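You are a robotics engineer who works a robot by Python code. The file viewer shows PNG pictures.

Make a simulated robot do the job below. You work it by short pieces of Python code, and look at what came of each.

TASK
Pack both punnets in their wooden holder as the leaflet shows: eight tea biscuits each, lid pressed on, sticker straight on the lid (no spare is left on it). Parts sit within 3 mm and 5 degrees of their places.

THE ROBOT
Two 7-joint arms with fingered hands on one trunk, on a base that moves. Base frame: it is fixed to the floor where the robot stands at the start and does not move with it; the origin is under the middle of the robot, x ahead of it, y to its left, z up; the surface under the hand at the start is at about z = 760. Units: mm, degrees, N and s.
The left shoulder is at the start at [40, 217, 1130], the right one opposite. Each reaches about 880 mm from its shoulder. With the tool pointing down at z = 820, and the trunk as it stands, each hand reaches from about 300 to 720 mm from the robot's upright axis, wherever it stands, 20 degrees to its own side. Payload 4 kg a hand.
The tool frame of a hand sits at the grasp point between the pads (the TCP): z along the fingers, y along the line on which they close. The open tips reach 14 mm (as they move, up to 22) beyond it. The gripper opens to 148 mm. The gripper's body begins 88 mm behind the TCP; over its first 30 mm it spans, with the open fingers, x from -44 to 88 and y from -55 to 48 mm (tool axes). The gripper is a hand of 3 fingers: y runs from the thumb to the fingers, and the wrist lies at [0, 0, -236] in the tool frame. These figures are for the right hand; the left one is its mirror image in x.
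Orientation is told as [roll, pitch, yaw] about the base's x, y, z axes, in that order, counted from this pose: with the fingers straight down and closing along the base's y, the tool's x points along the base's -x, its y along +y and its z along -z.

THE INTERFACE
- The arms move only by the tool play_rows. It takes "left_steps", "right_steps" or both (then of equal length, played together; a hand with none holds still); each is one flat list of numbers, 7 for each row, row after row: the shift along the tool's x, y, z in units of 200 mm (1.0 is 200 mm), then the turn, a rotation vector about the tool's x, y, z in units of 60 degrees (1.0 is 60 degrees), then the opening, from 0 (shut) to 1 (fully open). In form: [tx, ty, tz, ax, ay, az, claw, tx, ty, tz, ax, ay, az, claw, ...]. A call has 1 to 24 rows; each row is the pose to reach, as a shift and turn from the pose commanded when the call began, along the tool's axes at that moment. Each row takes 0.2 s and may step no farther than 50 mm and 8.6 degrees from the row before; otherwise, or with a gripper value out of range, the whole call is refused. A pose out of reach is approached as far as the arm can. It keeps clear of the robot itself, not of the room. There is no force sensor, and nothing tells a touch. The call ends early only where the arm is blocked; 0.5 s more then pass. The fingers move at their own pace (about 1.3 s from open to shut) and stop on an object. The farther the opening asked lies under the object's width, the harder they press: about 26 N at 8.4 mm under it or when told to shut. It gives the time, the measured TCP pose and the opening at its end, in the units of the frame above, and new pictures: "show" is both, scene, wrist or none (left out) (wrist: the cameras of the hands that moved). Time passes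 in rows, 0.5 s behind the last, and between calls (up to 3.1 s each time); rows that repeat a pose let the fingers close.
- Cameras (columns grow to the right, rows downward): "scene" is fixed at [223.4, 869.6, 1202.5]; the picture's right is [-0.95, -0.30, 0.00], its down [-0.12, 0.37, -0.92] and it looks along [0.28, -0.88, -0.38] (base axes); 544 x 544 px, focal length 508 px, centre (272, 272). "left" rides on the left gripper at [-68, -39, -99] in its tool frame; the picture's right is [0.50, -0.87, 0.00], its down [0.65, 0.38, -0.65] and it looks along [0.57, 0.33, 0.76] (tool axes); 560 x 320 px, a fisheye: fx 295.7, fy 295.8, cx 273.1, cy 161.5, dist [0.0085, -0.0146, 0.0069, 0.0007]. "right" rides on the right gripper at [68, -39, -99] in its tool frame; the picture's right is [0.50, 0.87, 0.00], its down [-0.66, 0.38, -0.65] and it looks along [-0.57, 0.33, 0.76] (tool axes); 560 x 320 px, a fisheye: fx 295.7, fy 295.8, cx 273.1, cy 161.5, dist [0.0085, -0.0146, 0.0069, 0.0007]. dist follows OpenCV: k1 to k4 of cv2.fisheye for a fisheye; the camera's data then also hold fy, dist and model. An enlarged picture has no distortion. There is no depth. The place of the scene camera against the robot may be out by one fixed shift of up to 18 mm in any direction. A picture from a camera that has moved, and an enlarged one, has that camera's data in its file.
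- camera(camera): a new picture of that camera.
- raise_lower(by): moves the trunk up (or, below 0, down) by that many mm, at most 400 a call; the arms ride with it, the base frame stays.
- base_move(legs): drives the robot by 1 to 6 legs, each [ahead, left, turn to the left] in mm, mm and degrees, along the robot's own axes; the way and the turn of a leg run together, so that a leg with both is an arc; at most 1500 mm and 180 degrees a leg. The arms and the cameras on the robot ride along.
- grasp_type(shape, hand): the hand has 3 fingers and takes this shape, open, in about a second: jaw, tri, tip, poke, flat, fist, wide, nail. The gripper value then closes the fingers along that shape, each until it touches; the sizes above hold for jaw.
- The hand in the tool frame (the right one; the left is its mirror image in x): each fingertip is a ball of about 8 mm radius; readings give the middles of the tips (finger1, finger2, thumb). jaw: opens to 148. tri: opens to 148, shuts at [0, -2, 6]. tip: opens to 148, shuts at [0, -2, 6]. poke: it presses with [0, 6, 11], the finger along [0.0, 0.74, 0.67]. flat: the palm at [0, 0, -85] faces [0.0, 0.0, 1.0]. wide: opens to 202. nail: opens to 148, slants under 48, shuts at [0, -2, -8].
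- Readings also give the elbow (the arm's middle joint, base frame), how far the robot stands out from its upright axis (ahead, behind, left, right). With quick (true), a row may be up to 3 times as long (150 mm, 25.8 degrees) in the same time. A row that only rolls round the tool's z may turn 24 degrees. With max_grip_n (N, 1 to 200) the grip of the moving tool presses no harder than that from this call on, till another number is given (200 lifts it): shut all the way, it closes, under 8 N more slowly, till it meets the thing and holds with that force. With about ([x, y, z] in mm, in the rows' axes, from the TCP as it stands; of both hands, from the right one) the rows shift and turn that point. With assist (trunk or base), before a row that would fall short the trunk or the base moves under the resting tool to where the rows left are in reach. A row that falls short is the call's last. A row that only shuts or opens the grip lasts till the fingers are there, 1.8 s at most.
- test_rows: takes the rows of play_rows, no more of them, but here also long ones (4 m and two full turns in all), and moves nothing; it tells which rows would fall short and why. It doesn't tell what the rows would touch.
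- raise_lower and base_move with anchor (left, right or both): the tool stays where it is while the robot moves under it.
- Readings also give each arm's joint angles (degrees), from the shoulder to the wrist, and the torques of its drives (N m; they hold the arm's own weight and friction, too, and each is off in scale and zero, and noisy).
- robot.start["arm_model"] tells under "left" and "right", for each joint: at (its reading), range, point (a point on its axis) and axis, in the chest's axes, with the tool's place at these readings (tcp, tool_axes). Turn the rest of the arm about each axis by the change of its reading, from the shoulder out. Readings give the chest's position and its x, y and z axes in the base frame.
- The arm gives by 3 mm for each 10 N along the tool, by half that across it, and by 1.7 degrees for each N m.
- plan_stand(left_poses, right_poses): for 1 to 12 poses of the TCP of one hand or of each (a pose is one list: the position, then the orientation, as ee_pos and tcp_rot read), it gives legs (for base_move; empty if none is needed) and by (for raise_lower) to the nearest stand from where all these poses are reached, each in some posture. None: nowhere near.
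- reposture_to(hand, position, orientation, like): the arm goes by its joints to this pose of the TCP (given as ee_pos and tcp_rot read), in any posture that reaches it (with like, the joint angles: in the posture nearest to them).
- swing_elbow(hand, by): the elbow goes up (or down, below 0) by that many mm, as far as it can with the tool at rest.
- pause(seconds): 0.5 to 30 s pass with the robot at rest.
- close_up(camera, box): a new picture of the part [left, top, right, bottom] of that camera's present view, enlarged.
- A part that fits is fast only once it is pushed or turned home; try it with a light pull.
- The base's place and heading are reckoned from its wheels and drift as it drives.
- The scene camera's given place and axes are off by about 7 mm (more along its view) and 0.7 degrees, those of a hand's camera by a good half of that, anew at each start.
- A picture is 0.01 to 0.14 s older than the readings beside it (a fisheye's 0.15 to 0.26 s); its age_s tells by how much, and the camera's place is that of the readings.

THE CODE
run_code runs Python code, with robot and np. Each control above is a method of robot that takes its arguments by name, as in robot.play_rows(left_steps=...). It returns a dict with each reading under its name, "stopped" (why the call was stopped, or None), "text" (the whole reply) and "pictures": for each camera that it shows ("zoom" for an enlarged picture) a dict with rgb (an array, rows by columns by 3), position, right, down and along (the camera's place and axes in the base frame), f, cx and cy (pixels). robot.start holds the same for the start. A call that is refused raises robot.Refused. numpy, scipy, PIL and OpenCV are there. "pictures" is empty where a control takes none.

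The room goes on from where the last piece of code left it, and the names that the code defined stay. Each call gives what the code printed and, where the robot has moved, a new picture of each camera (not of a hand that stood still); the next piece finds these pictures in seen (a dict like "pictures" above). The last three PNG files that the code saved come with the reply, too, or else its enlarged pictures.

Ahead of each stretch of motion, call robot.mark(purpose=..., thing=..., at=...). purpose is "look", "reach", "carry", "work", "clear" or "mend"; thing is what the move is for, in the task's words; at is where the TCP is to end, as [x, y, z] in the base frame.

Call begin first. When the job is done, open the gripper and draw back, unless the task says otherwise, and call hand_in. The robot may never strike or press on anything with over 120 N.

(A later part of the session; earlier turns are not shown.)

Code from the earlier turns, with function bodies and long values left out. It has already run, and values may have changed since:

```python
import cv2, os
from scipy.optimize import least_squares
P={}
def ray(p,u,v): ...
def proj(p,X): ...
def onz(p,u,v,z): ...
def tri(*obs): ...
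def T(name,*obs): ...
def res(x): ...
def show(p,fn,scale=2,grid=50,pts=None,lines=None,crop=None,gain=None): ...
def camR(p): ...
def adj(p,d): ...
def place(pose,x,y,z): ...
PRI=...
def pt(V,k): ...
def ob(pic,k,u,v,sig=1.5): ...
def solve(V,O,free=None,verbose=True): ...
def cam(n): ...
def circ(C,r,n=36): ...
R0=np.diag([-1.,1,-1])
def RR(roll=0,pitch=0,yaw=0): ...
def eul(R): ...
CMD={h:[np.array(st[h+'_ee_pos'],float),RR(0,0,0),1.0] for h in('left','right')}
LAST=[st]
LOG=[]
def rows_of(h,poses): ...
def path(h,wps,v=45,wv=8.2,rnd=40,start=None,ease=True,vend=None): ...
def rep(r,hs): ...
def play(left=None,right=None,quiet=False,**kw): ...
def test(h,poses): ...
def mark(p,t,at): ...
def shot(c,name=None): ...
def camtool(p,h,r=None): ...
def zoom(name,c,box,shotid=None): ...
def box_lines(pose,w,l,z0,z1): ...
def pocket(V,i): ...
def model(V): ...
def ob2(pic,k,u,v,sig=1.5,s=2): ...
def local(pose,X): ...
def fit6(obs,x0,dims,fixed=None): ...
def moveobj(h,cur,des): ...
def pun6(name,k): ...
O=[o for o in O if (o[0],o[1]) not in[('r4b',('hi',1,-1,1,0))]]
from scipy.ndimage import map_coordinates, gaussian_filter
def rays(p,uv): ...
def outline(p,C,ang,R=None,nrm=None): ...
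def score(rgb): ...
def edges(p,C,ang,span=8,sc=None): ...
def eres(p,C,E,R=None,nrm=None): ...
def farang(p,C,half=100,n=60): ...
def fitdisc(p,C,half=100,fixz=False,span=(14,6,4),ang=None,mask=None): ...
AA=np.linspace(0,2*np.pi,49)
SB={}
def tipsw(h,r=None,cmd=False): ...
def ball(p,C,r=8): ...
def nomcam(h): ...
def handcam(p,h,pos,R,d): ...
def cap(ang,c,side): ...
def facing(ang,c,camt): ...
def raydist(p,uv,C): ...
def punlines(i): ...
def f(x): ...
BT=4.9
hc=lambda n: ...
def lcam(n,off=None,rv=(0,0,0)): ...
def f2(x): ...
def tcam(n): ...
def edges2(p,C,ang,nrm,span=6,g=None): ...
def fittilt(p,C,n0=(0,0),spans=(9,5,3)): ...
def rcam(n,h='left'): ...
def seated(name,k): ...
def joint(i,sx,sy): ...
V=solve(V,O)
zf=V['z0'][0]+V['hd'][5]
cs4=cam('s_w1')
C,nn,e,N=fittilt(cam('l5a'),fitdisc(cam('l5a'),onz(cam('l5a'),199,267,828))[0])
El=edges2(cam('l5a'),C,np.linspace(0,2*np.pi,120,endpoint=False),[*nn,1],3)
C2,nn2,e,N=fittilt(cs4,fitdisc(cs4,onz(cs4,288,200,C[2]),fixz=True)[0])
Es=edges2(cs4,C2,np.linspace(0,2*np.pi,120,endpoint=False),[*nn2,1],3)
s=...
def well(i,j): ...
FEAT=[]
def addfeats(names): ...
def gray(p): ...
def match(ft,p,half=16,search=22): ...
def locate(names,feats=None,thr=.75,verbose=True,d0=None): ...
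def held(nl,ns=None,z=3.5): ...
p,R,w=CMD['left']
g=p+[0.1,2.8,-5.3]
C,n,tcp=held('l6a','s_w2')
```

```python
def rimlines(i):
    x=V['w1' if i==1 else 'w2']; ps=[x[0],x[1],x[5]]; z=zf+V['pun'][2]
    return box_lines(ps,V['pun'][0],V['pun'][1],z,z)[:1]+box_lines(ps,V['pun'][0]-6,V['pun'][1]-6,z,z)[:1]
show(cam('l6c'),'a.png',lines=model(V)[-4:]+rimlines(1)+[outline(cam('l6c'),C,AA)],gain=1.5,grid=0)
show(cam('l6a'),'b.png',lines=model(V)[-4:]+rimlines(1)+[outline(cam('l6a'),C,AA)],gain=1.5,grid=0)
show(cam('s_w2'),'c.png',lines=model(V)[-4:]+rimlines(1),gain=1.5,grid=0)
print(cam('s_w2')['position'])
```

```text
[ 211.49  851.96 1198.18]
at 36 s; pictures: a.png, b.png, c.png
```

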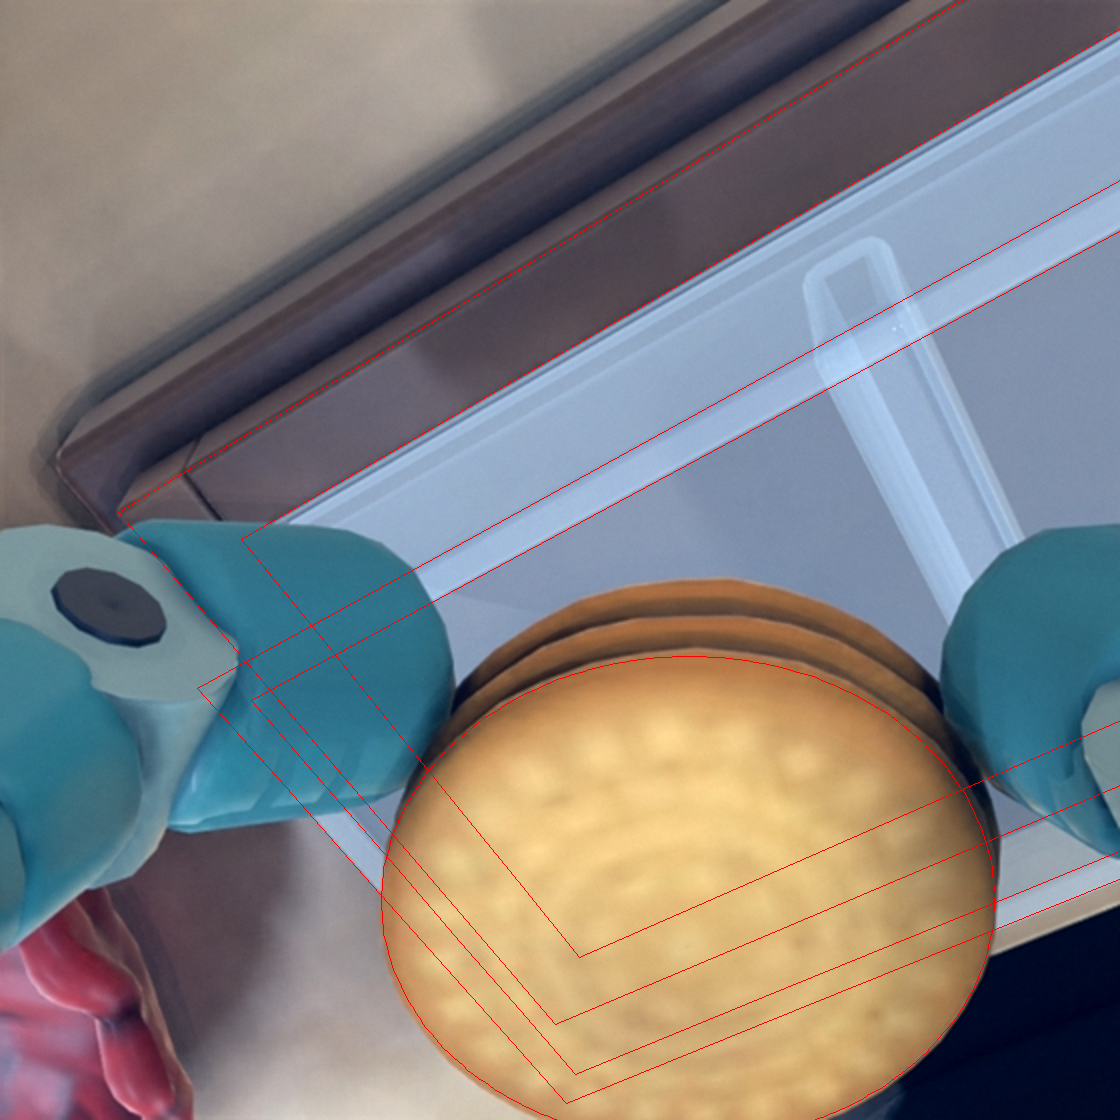

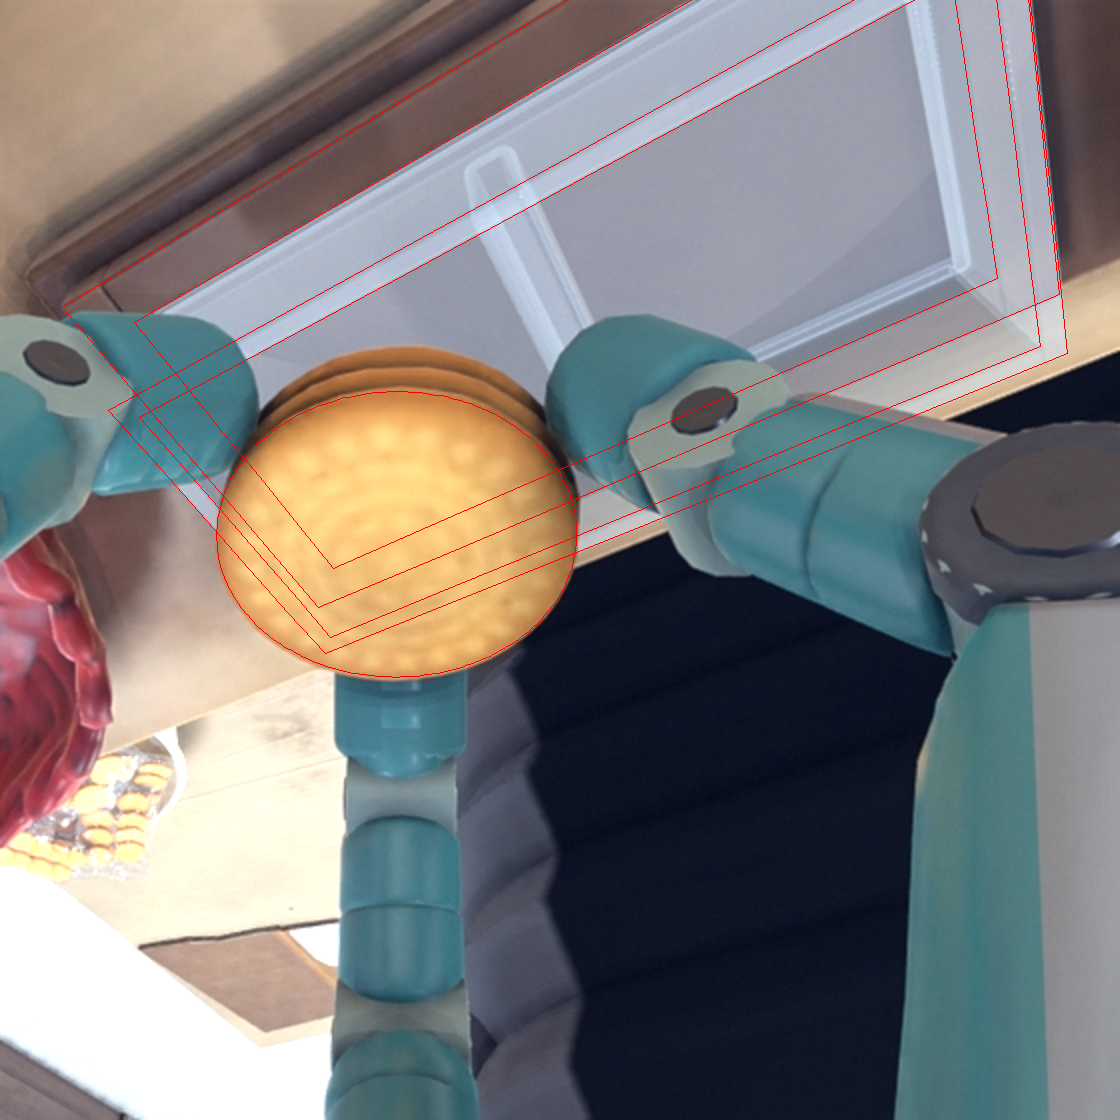

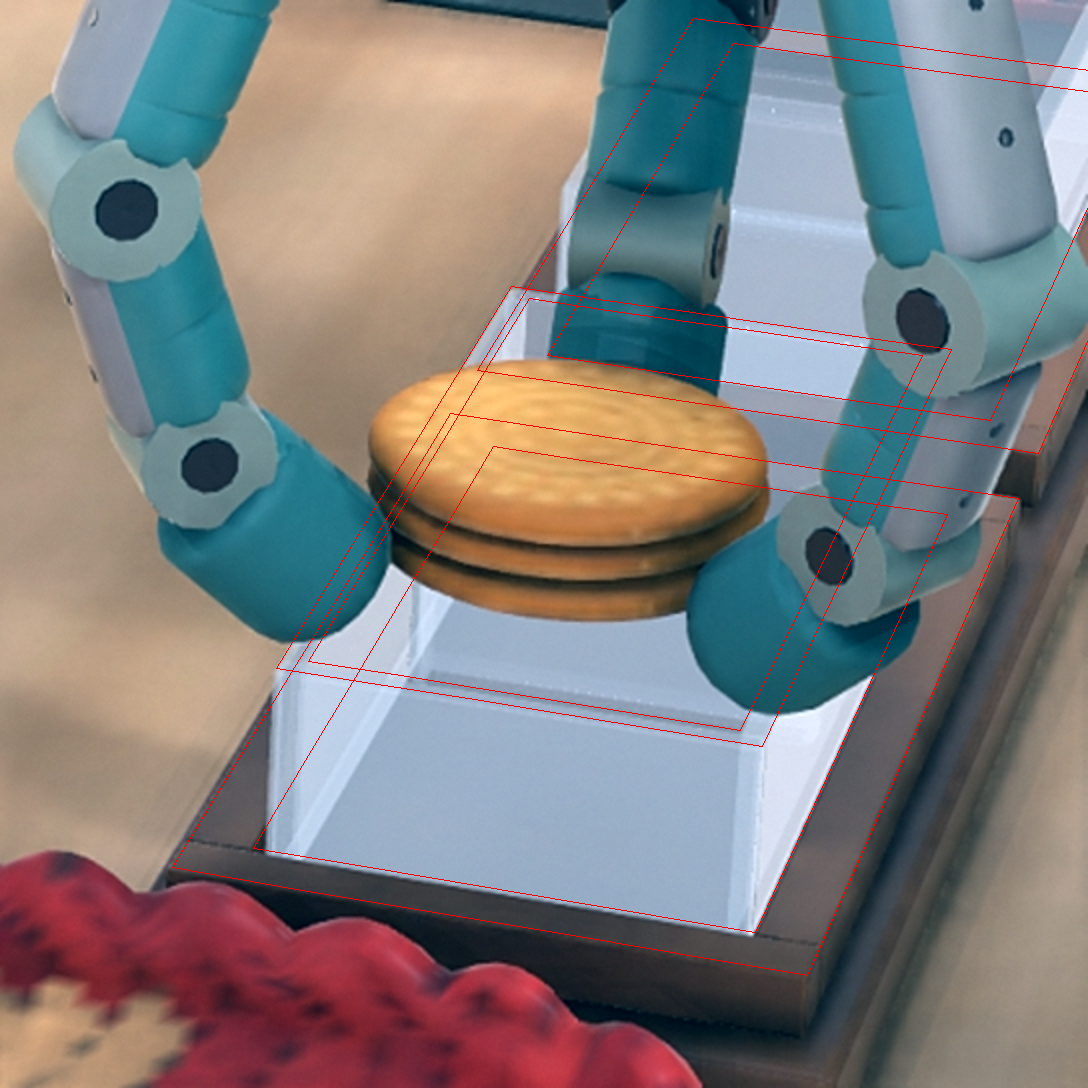

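```python
def pause(t=0.5):
    r=robot.pause(seconds=t); LAST[0]=r; LOG.append((r,{h:list(CMD[h]) for h in CMD})); return r
r=pause(); rep(r,['left'])
zoom('l7a','left',[170,20,450,300]);zoom('l7b','left',[370,0,530,130]);zoom('l7c','left',[165,10,345,190]);zoom('s_w3','scene',[298,262,368,332])
locate(['l7b','l7c']); C,n,tcp=held('l7a','s_w3'); print('to well',well(1,1)-C[:2])
show(cam('s_w3'),'a.png',lines=[outline(cam('s_w3'),C,AA)],grid=0)
print(P['l7a']['position'],P['l6a']['position'])
```

```text
left t 36.9 pos [360.5, 38.1, 816.3] err [ 0.4  1.  -1.4] rot [-0.1, 0.1, -0.9] w 46.0 tips [[-25.1, 14.4, 4.2], [24.9, 14.4, 5.3], [0.0, -30.5, 5.0]] q [76.8, 23.1, -90.2, 124.1, -139.9, 111.6, -26.5] elb [380.5, 331.7, 1047.0]
located 8 d [-0.48 -0.52  1.39 -0.28  0.05 -0.07] res [1.3 0.2 1.5 0.8 0.5 0.9 0.5 0.5]
in hand [-0.69  0.51  3.26] [ 0.39 -1.22] e 0.25 120 | world [357.59  37.19 819.47] [ 0.3 -1.7] tcp [358.27  36.7  816.21] tcp-read [-2.23 -1.4  -0.09]
  scene at same z [359.42  35.28 819.47] 0.22 60 joint [358.75  36.63 820.89  22.59]
to well [-1.38  0.51]
[427.6  -5.2 915. ] [427.7  -5.2 915. ]
at 37 s; pictures: scene, a.png
```

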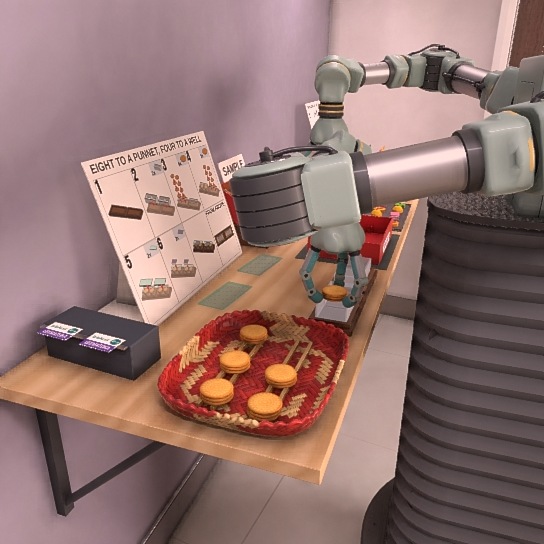

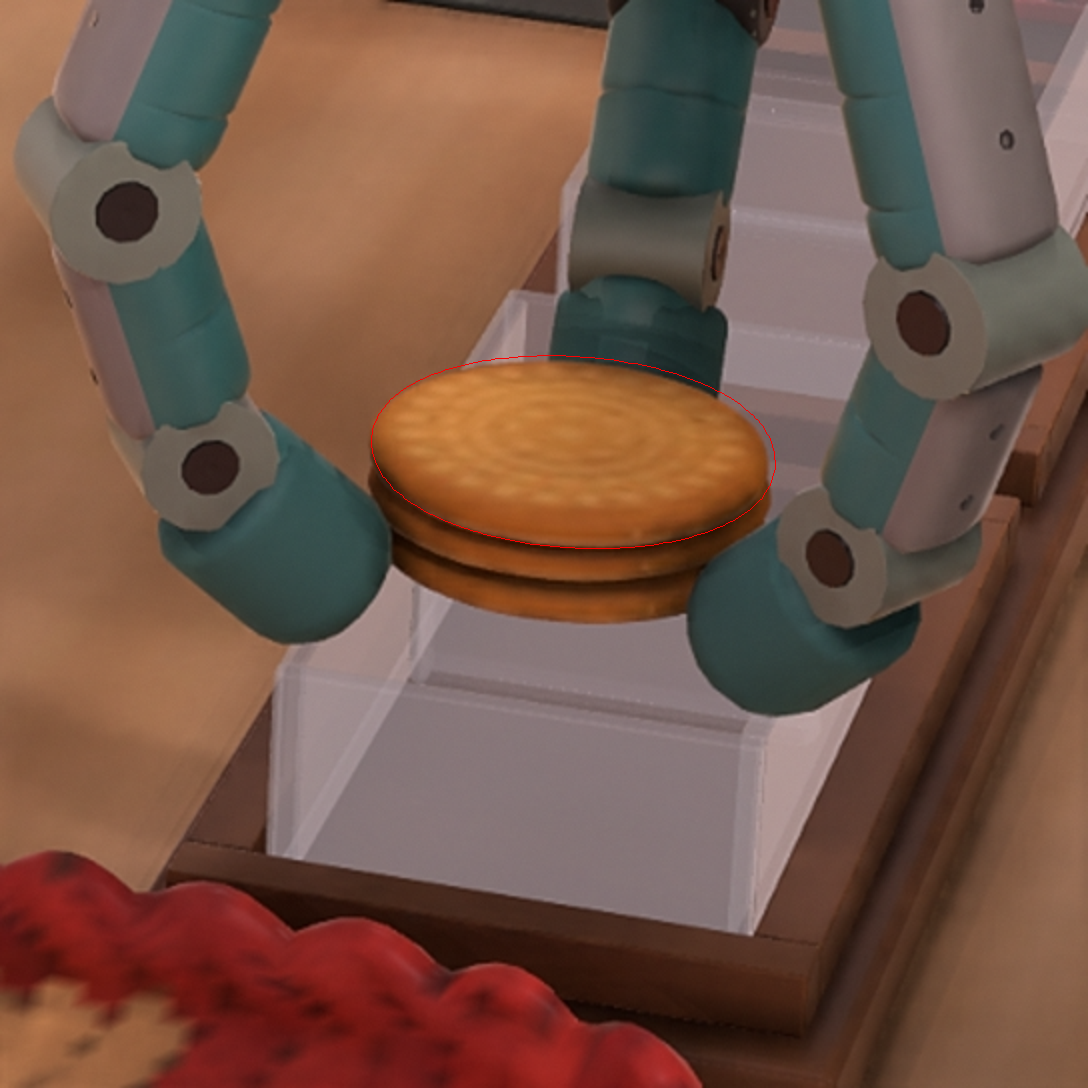

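```python
BR=22.7
p,R,w=CMD['left']; g=p+[-1.1,0.4,1.2]
mark('carry','tea biscuits',g)
r=play(left=[(g,R,w),(g,R,w),(g,R,w)],quiet=True); rep(r,['left'])
mark('clear','tea biscuits',g+[0,0,25])
r=play(left=[(g,R,66/148),(g,R,66/148)])
zoom('s_w4','scene',[298,262,368,332]); show(cam('s_w4'),'a.png',grid=0)
zoom('l8a','left',[170,20,450,300]); show(cam('l8a'),'b.png',grid=0)
```

```text
left t 37.8 pos [359.5, 37.1, 817.2] err [ 0.5 -0.4 -1.7] rot [-0.1, 0.1, -0.9] w 45.0 tips [[-24.7, 15.9, 6.3], [24.6, 14.5, 5.0], [0.3, -29.0, 5.2]] q [76.8, 23.2, -90.2, 124.4, -139.8, 111.7, -26.3] elb [380.0, 332.1, 1047.7]
left t 39.1 pos [359.5, 37.3, 817.1] err [ 0.5 -0.2 -1.8] rot [-0.1, 0.1, -0.9] w 66.6 tips [[-36.0, 20.6, 5.5], [34.4, 19.9, 5.8], [0.0, -40.4, 4.5]] q [76.8, 23.2, -90.2, 124.4, -139.8, 111.6, -26.3] elb [380.0, 332.1, 1047.7]
at 39 s; pictures: scene, left, a.png, b.png
```

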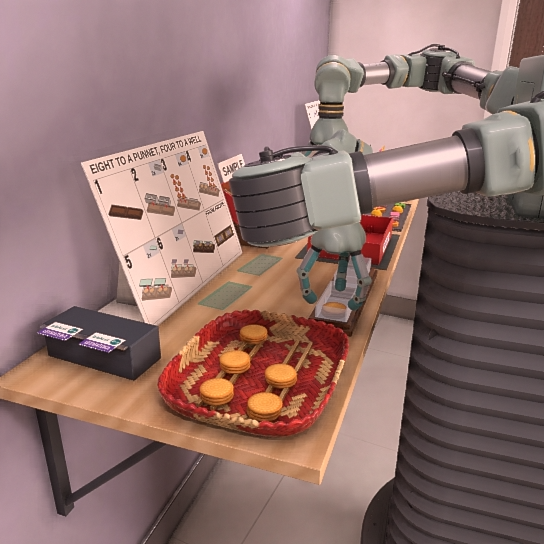

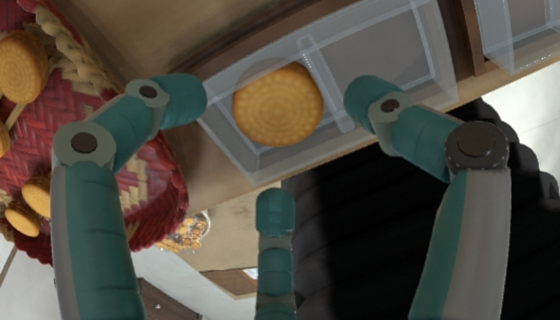

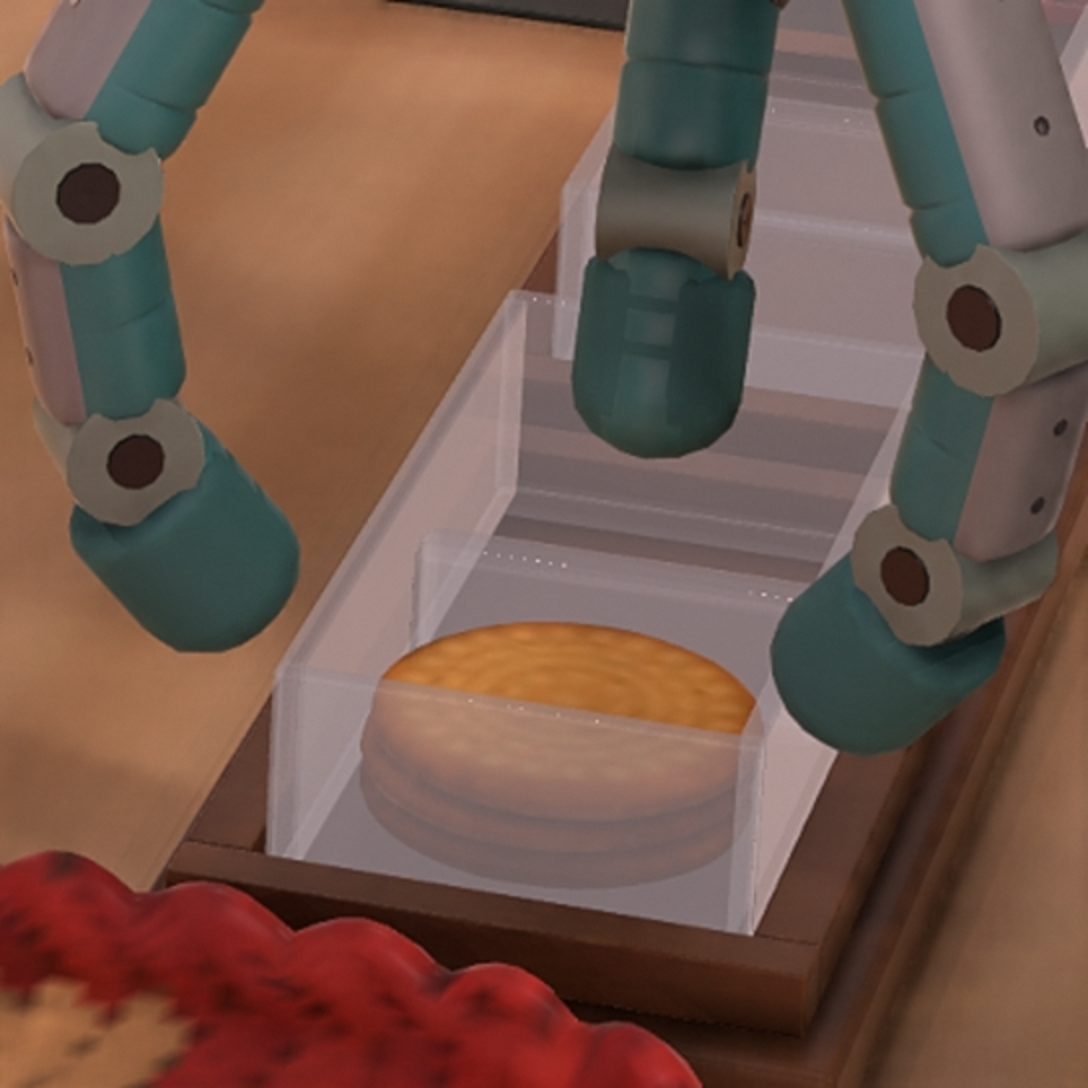

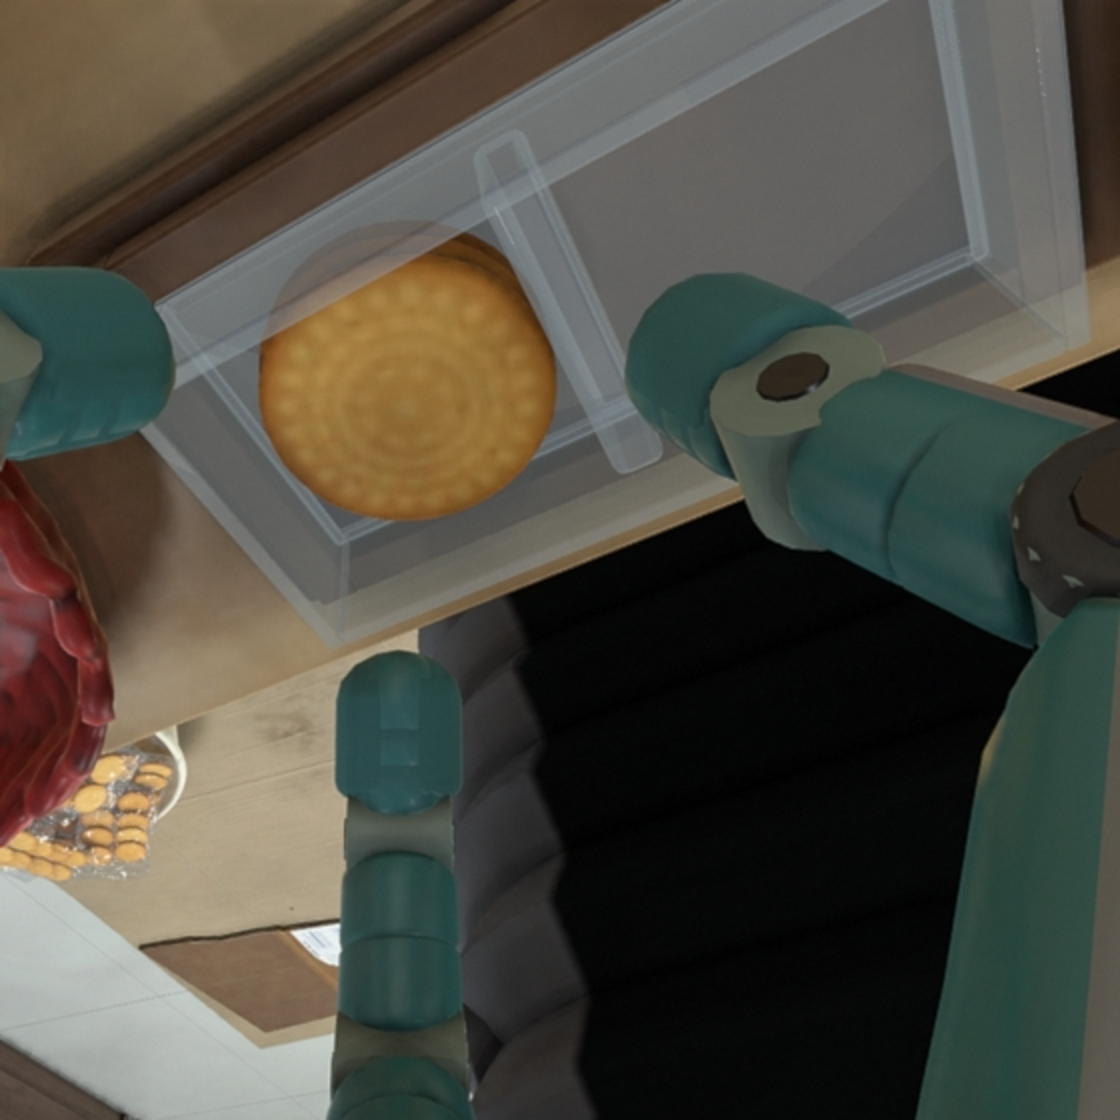

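```python
zoom('l8b','left',[370,0,530,130]);zoom('l8c','left',[165,10,345,190])
locate(['l8b','l8c'])
def inwell(nl,ns,i,j,k,half=100):
    z=zf+3+BT*(k-.5); c=cam(nl); C,E,e=fitdisc(c,np.r_[well(i,j),z],half=half,fixz=True,span=(16,8,4)); Cf,_,ef=fitdisc(c,C,half=half,span=(4,))
    print('left: off',C[:2]-well(i,j),round(e,2),'free',Cf-np.r_[well(i,j),z])
    if ns:
        cs=cam(ns); C2,E2,e2=fitdisc(cs,C,fixz=True,half=65,span=(10,5,3))
        s=least_squares(lambda x:np.r_[eres(c,x[:3],E,x[3]),eres(cs,x[:3],E2,x[3]),(x[3]-22.7)/.2],np.r_[C,22.7],loss='soft_l1'); print('joint off',s.x[:3]-np.r_[well(i,j),z],s.x[3]); C=s.x[:3]
    return C
C=inwell('l8c','s_w4',1,1,3)
show(cam('l8c'),'a.png',lines=rimlines(1)+[outline(cam('l8c'),C-[0,0,BT*i],AA) for i in range(3)],grid=0)
```

```text
located 9 d [-0.33  0.58  0.52 -0.17 -0.27 -0.6 ] res [2.7 1.2 0.9 1.8 0.8 1.7 2.4 4.5 0.1]
left: off [-1.1   0.83] 0.3 free [-0.42  0.33  1.02]
joint off [-0.75  0.54 -0.01] 23.011758355733786
at 39 s; pictures: a.png
```

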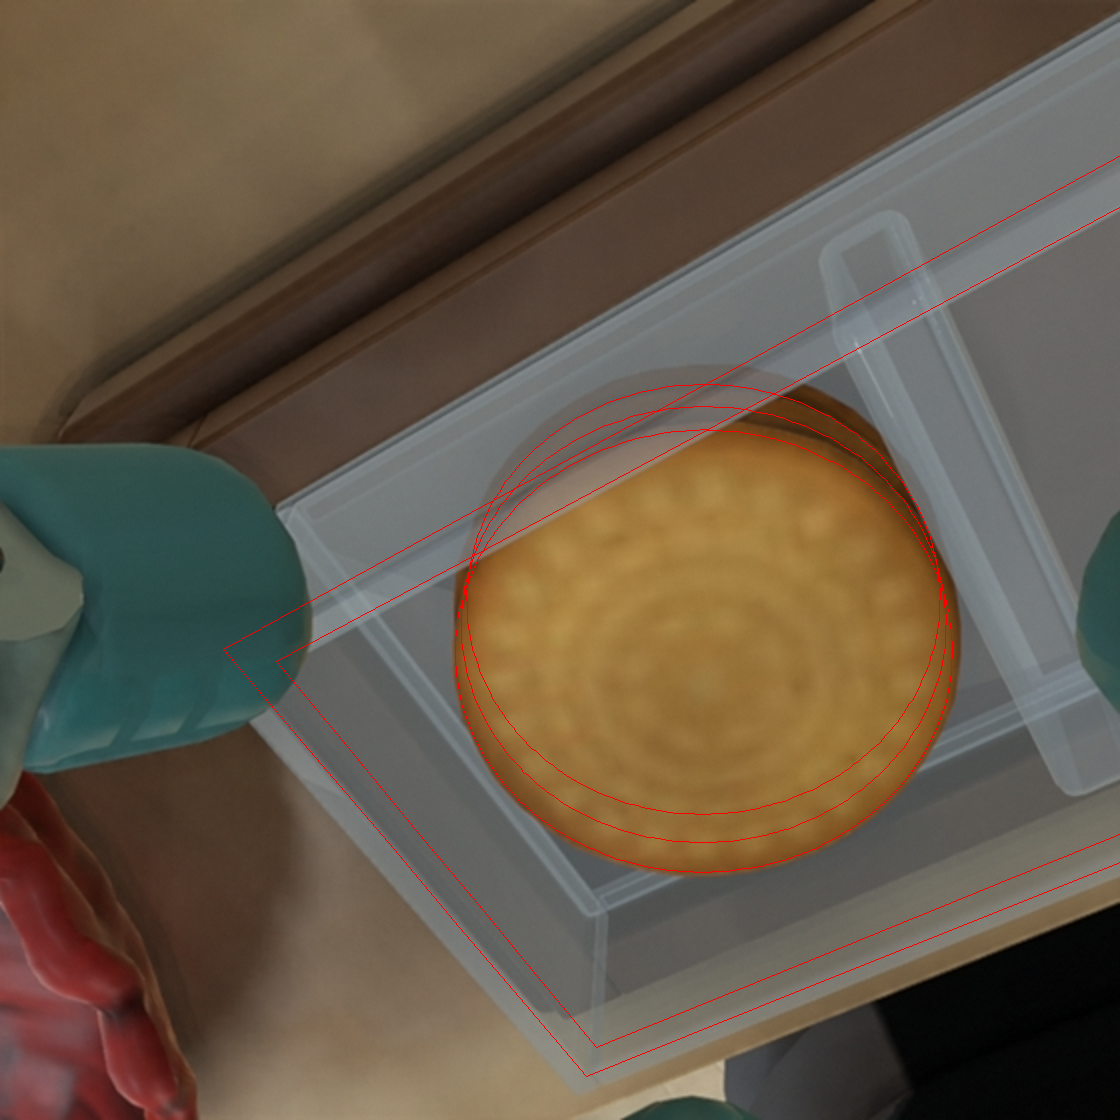

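```python
WCMD={(1,1):CMD['left'][0].copy()}; RL=CMD['left'][1].copy(); BR=22.8
def hold(pp,n=1): return pp+[pp[-1]]*n
def goto_stack(k,zc,op=57):
    g=np.r_[SB[k][0][:2]+[1.9,-2.1],zc]; p=CMD['left'][0]
    mark('reach','tea biscuits',g)
    return play(left=hold(path('left',[(np.r_[p[:2],846],None,None),(np.r_[g[:2],846],RL,op),(g,RL,op)],v=40,rnd=28)))
def look_stack(ztop,n=3,fn='a.png'):
    zoom('lg','left',[170,50,390,270]); c=tcam('lg'); C,E,e=fitdisc(c,[0,0,ztop],half=100,span=(22,8,4)); C2,nn,e2,N=fittilt(c,C,spans=(4,3))
    print('top in hand',C,round(e,2),'| tilt fit',C2,np.degrees(nn),round(e2,2),N)
    tp=[R0@np.array(t) for t in LAST[0]['left_fingertips']]
    show(c,fn,lines=[outline(c,C2-[0,0,BT*i],AA) for i in range(n)]+[ball(c,t) for t in tp],grid=0,scale=1.6); return C2
r=goto_stack('a',789.7); C=look_stack(-7.9)
```

```text
left t 41.2 pos [467.5, 157.3, 788.8] err [-3.02  1.5  -0.9 ] rot [-0.1, 0.1, -0.9] w 57.4 tips [[-31.6, 18.0, 6.5], [32.1, 19.4, 5.9], [0.3, -36.0, 5.8]] q [76.4, 38.2, -90.7, 106.2, -133.7, 100.3, -53.1] elb [338.0, 419.5, 1058.1]
top in hand [ 2.02  0.08 -9.04] 0.29 | tilt fit [ 1.5   0.31 -9.24] [-1.17  0.42] 0.32 114
at 41 s; pictures: scene, left, a.png
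```

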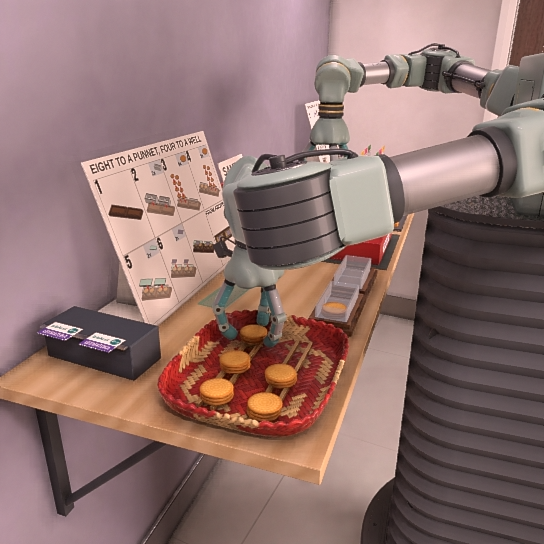

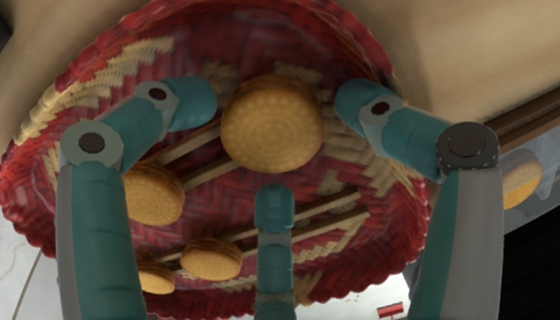

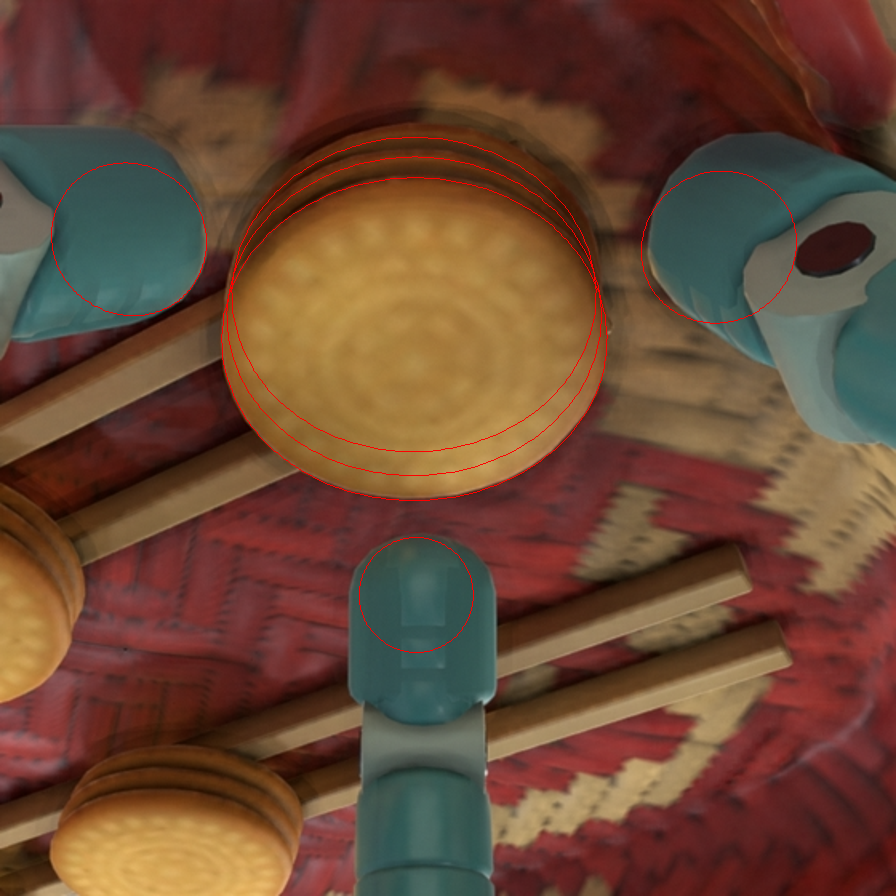

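```python
def pinch(C,ztarget,op=43.8,lift=20):
    p,R,w=CMD['left']; g=p+RL@R0.T@np.array([C[0],C[1],C[2]-ztarget])
    mark('reach','tea biscuits',g); o=op/148
    r=play(left=[(g,R,w),(g,R,o),(g,R,o),(g,R,o),(g,R,o)],max_grip_n=3,quiet=True)
    mark('carry','tea biscuits',g+[0,0,lift])
    return play(left=path('left',[(g+[0,0,lift],None,None)],v=9))
r=pinch([1.7,0.2,-9.1],-7.7); C=look_stack(-7.7,1)
zoom('sx','scene',[215,295,295,375]); show(cam('sx'),'b.png',grid=0,scale=1.5)
```

```text
left t 43.9 pos [472.1, 156.0, 805.7] err [-0.12  0.03 -2.6 ] rot [-0.1, 0.1, -0.9] w 45.6 tips [[-26.4, 15.1, 4.4], [25.0, 15.1, 5.3], [0.3, -28.8, 5.3]] q [77.3, 38.2, -88.9, 106.5, -133.6, 103.2, -54.6] elb [336.7, 419.5, 1063.8]
top in hand [ 0.87 -0.63 -3.42] 0.44 | tilt fit [ 0.44 -0.54 -3.54] [-1.09 -0.18] 0.28 104
at 44 s; pictures: scene, left, a.png, b.png
```

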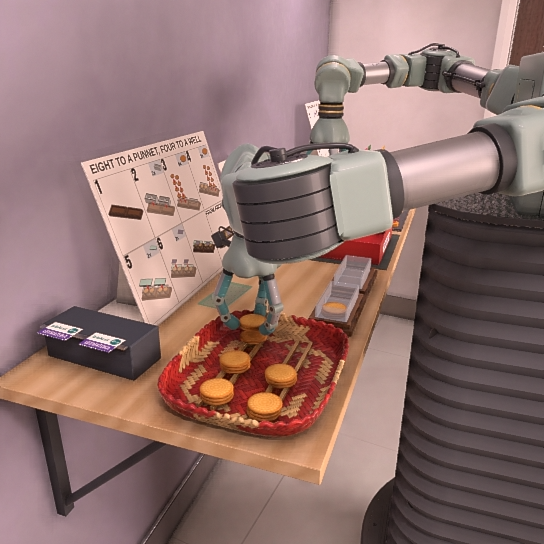

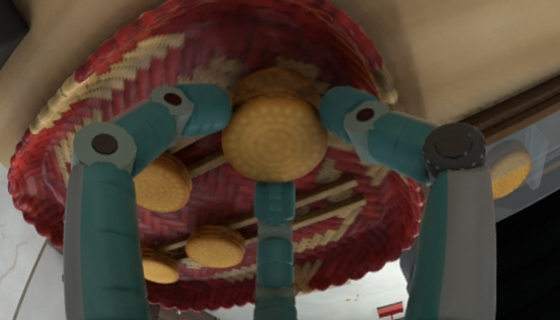

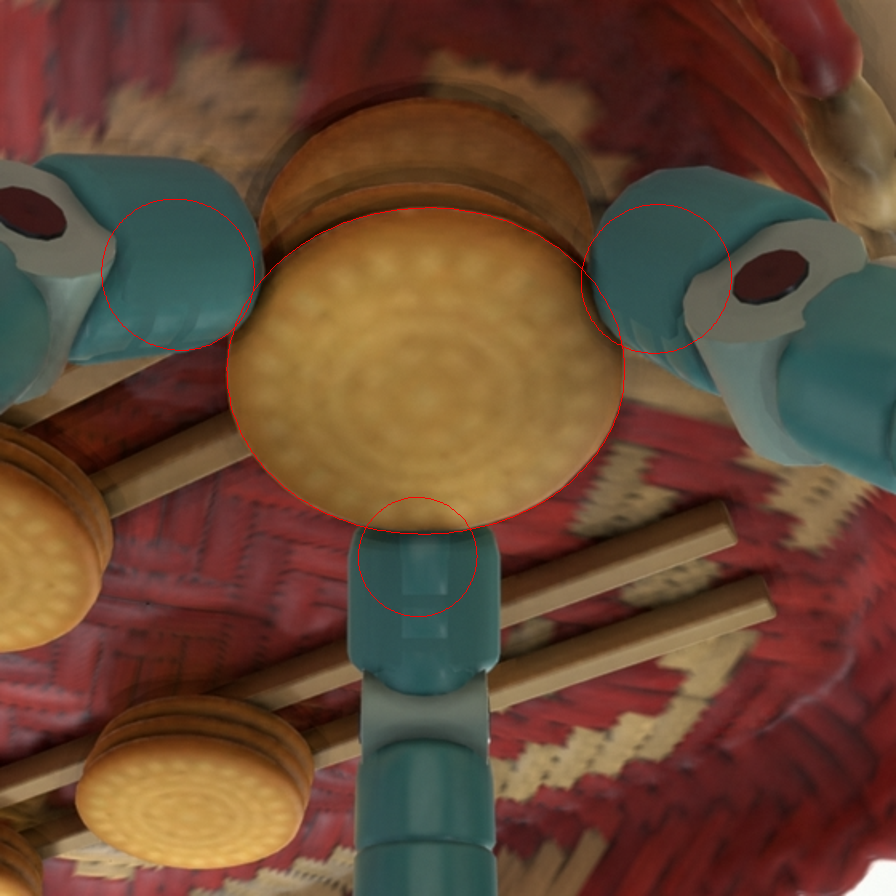

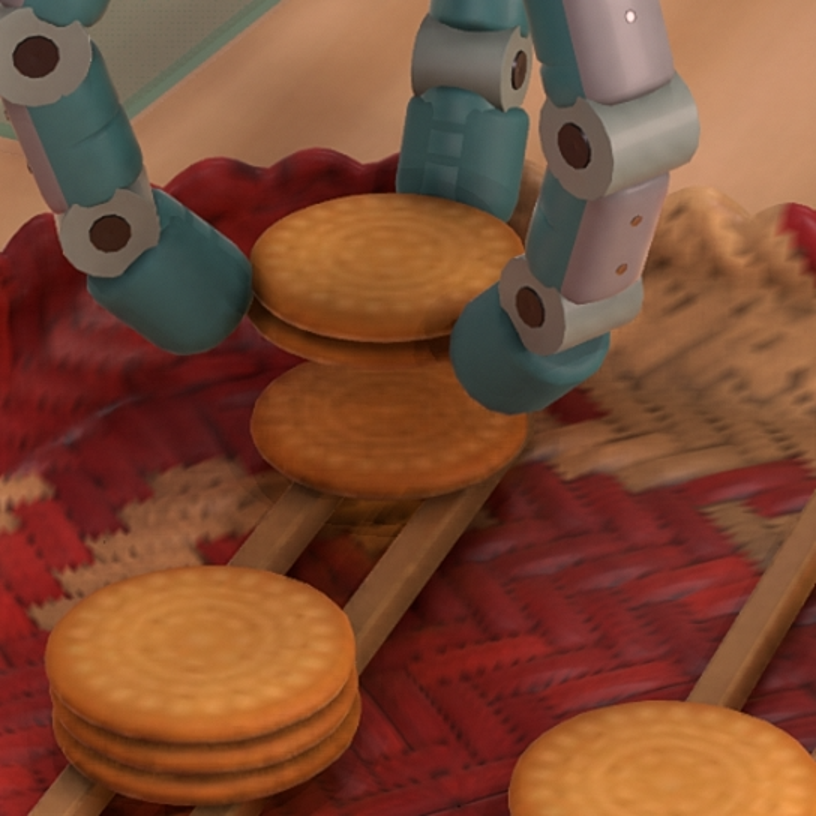

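```python
def soft(h,pp):
    """replace the last step by shrinking ones, so the hand arrives settled"""
    a=pp[-2] if len(pp)>1 else CMD[h]; b=pp[-1]; d=np.linalg.norm(b[0]-a[0]); out=pp[:-1]
    if d>4: out.append((b[0]+(a[0]-b[0])*2.0/d,b[1],b[2]))
    return out+[b,b]
def goto_well(i,j,v=30):
    g=WCMD.get((i,j),WCMD[(1,1)]+np.r_[well(i,j)-well(1,1),0.6]); p=CMD['left'][0]
    mark('carry','tea biscuits',g)
    return play(left=soft('left',path('left',[(np.r_[p[:2],846],None,None),(np.r_[g[:2],842],RL,None),(g,RL,None)],v=v,rnd=22)))
def shots(tag):
    zoom(tag+'a','left',[170,20,450,300]);zoom(tag+'b','left',[330,0,530,150]);zoom(tag+'c','left',[165,10,345,190]);zoom(tag+'d','left',[20,0,220,170])
r=goto_well(1,-1); shots('l9'); zoom('s_w5','scene',[300,250,380,330])
for n,fn in(('l9b','a.png'),('l9d','b.png')): show(cam(n),fn,lines=model(V)[-4:]+rimlines(1)+rimlines(-1),gain=1.4)
show(cam('s_w5'),'c.png',grid=0,scale=1.5)
```

```text
left t 46.8 pos [359.8, -20.0, 819.4] err [ 1.98  0.09 -0.1 ] rot [-0.2, 0.1, -0.9] w 45.6 tips [[-26.4, 15.1, 4.4], [25.6, 13.3, 4.6], [0.3, -28.8, 5.3]] q [76.0, 13.6, -89.7, 117.8, -141.3, 113.4, -24.6] elb [390.1, 273.1, 1043.2]
at 47 s; pictures: scene, left, a.png, b.png, c.png
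```

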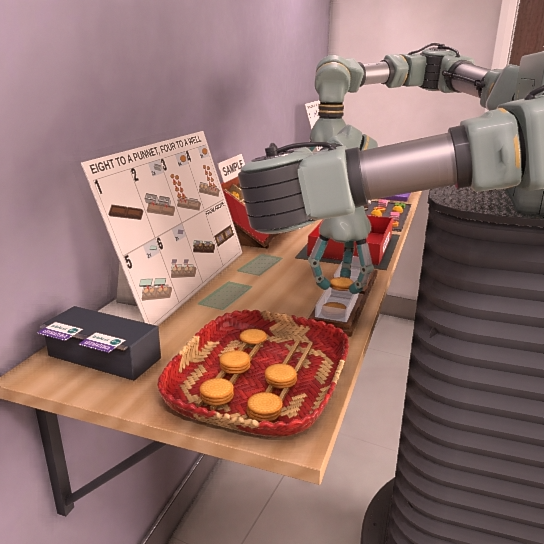

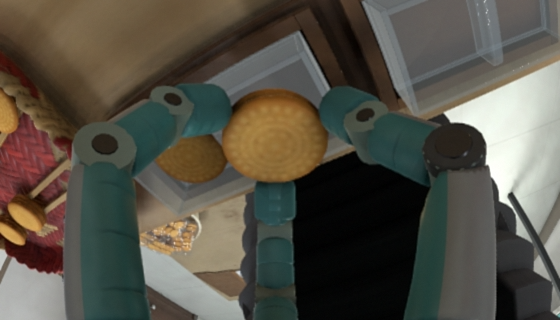

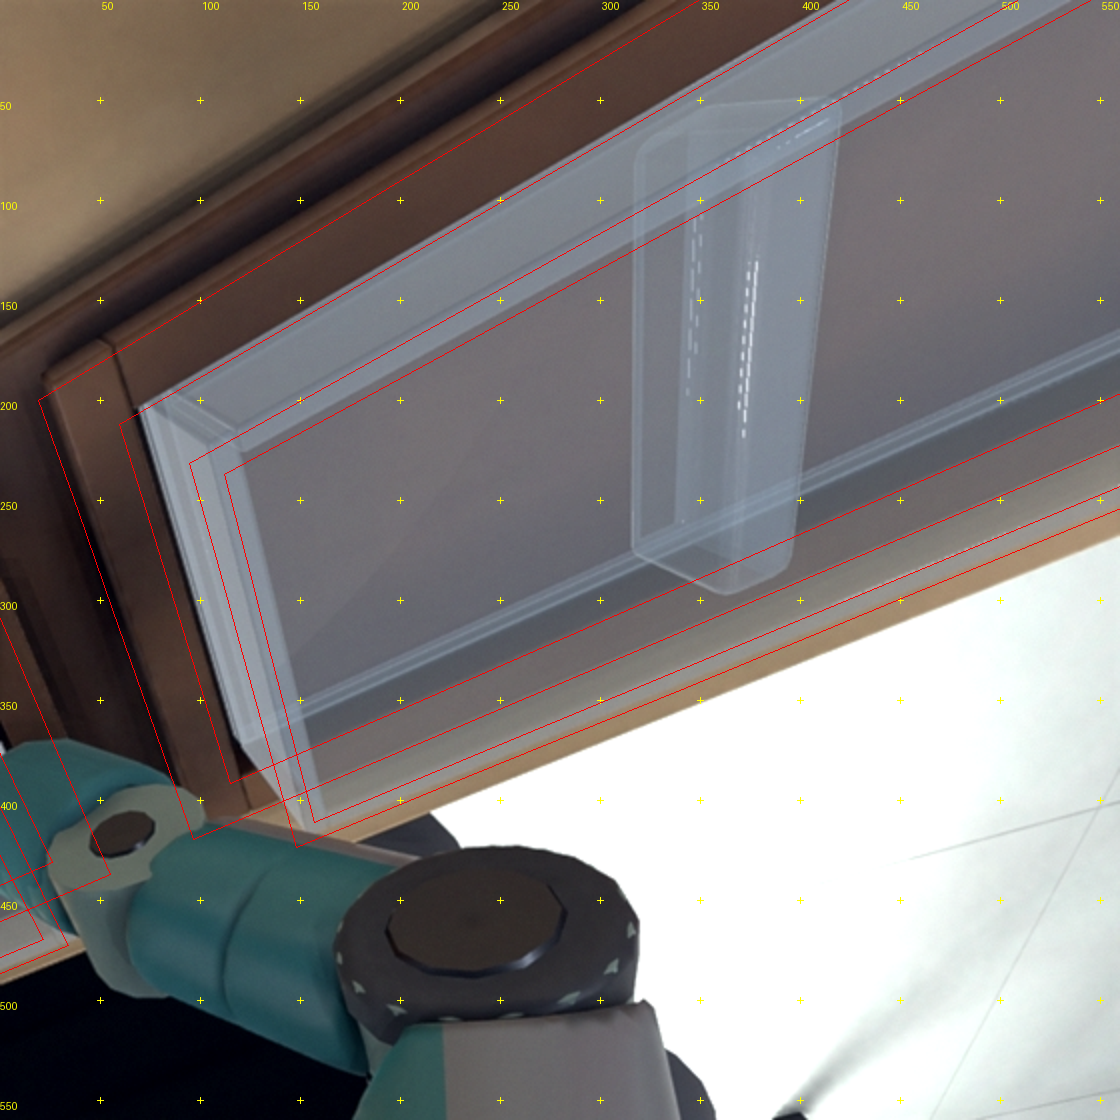

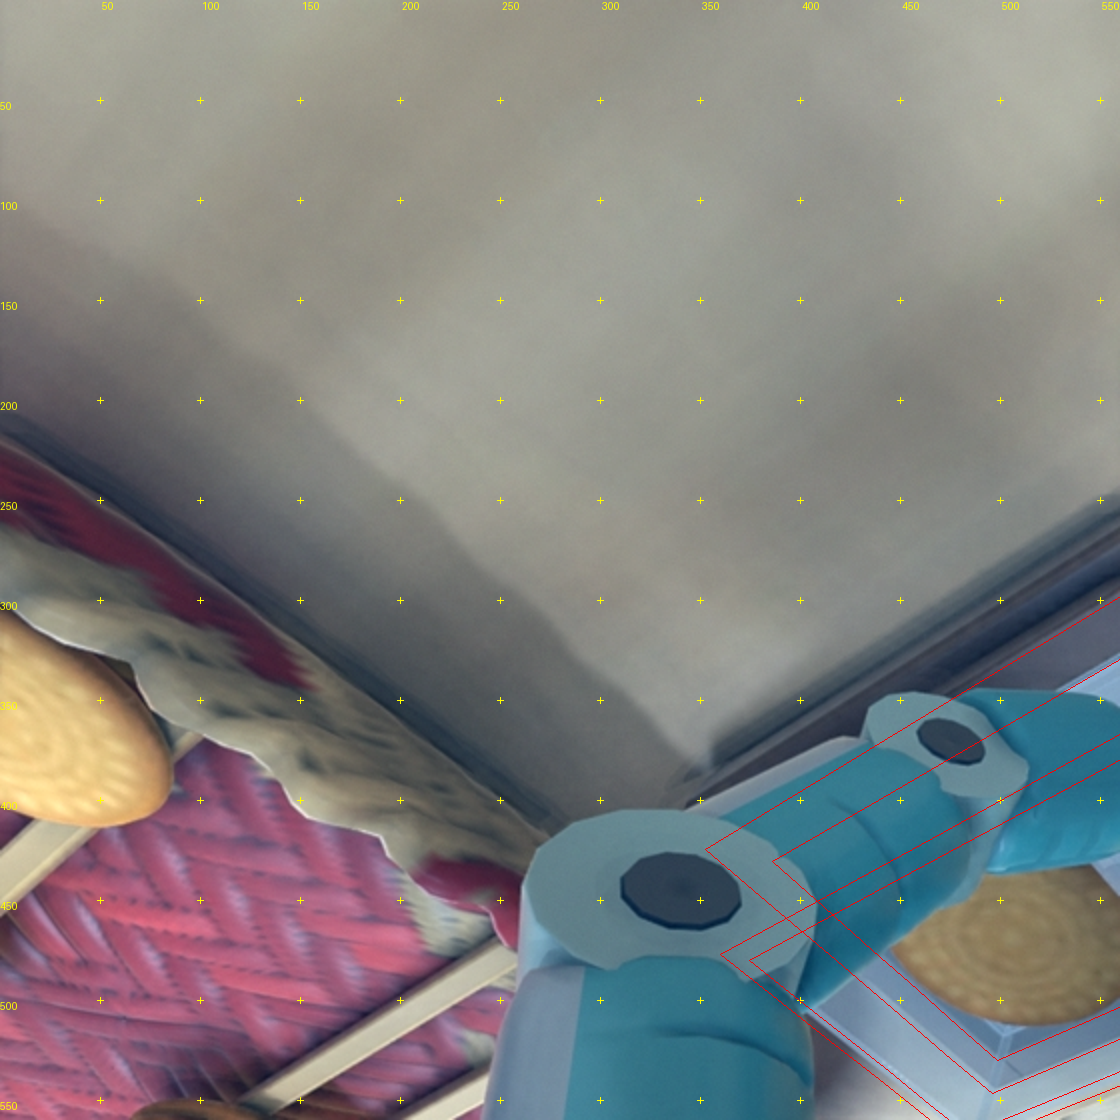

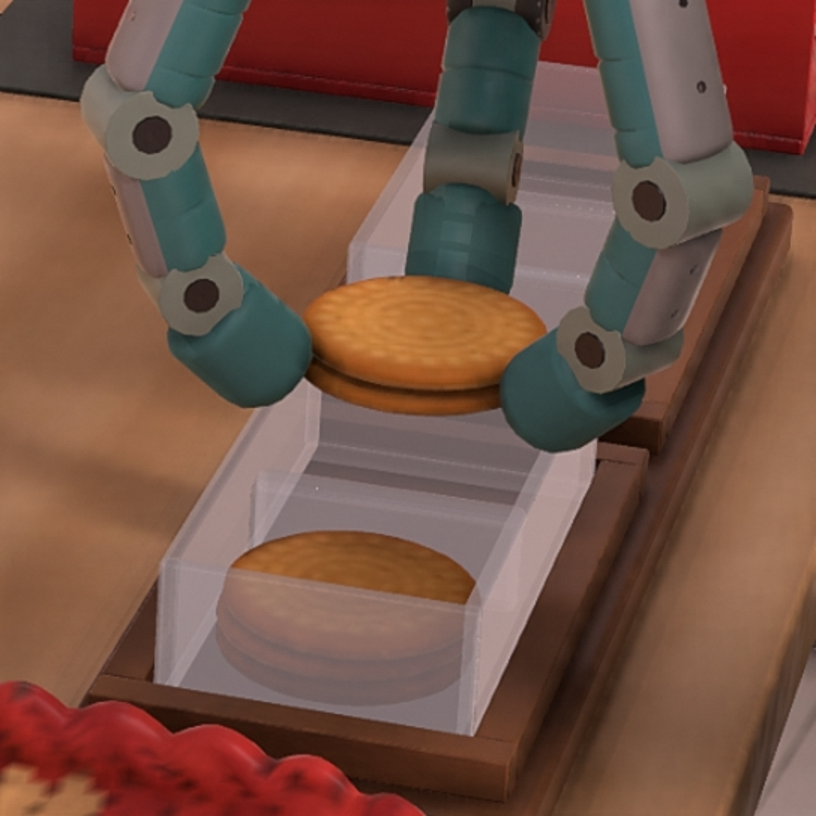

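```python
zoom('l9e','left',[250,0,440,150]); zoom('l9f','left',[100,100,240,240])
locate(['l9e','l9b','l9f'],thr=.7); C,n,tcp=held('l9a','s_w5',z=-3.5); print('to well',well(1,-1)-C[:2])
for n_,fn in(('l9e','a.png'),('l9f','b.png')): show(cam(n_),fn,lines=model(V)[-4:]+rimlines(1)+rimlines(-1),gain=1.4)
```

```text
located 5 d [-1.73  2.31 -1.22 -0.08 -0.   -0.14] res [4.7 0.6 0.5 3.2 4.7]
in hand [-0.14 -0.18 -4.52] [-0.01 -0.72] e 0.27 111 | world [357.3  -20.54 816.41] [-0.29 -1.09] tcp [357.42 -20.39 820.93] tcp-read [-2.38 -0.39  1.53]
  scene at same z [356.03 -13.55 816.41] 0.32 60 joint [355.92 -19.62 814.14  23.23]
to well [ 0.27 -0.83]
at 47 s; pictures: a.png, b.png
```

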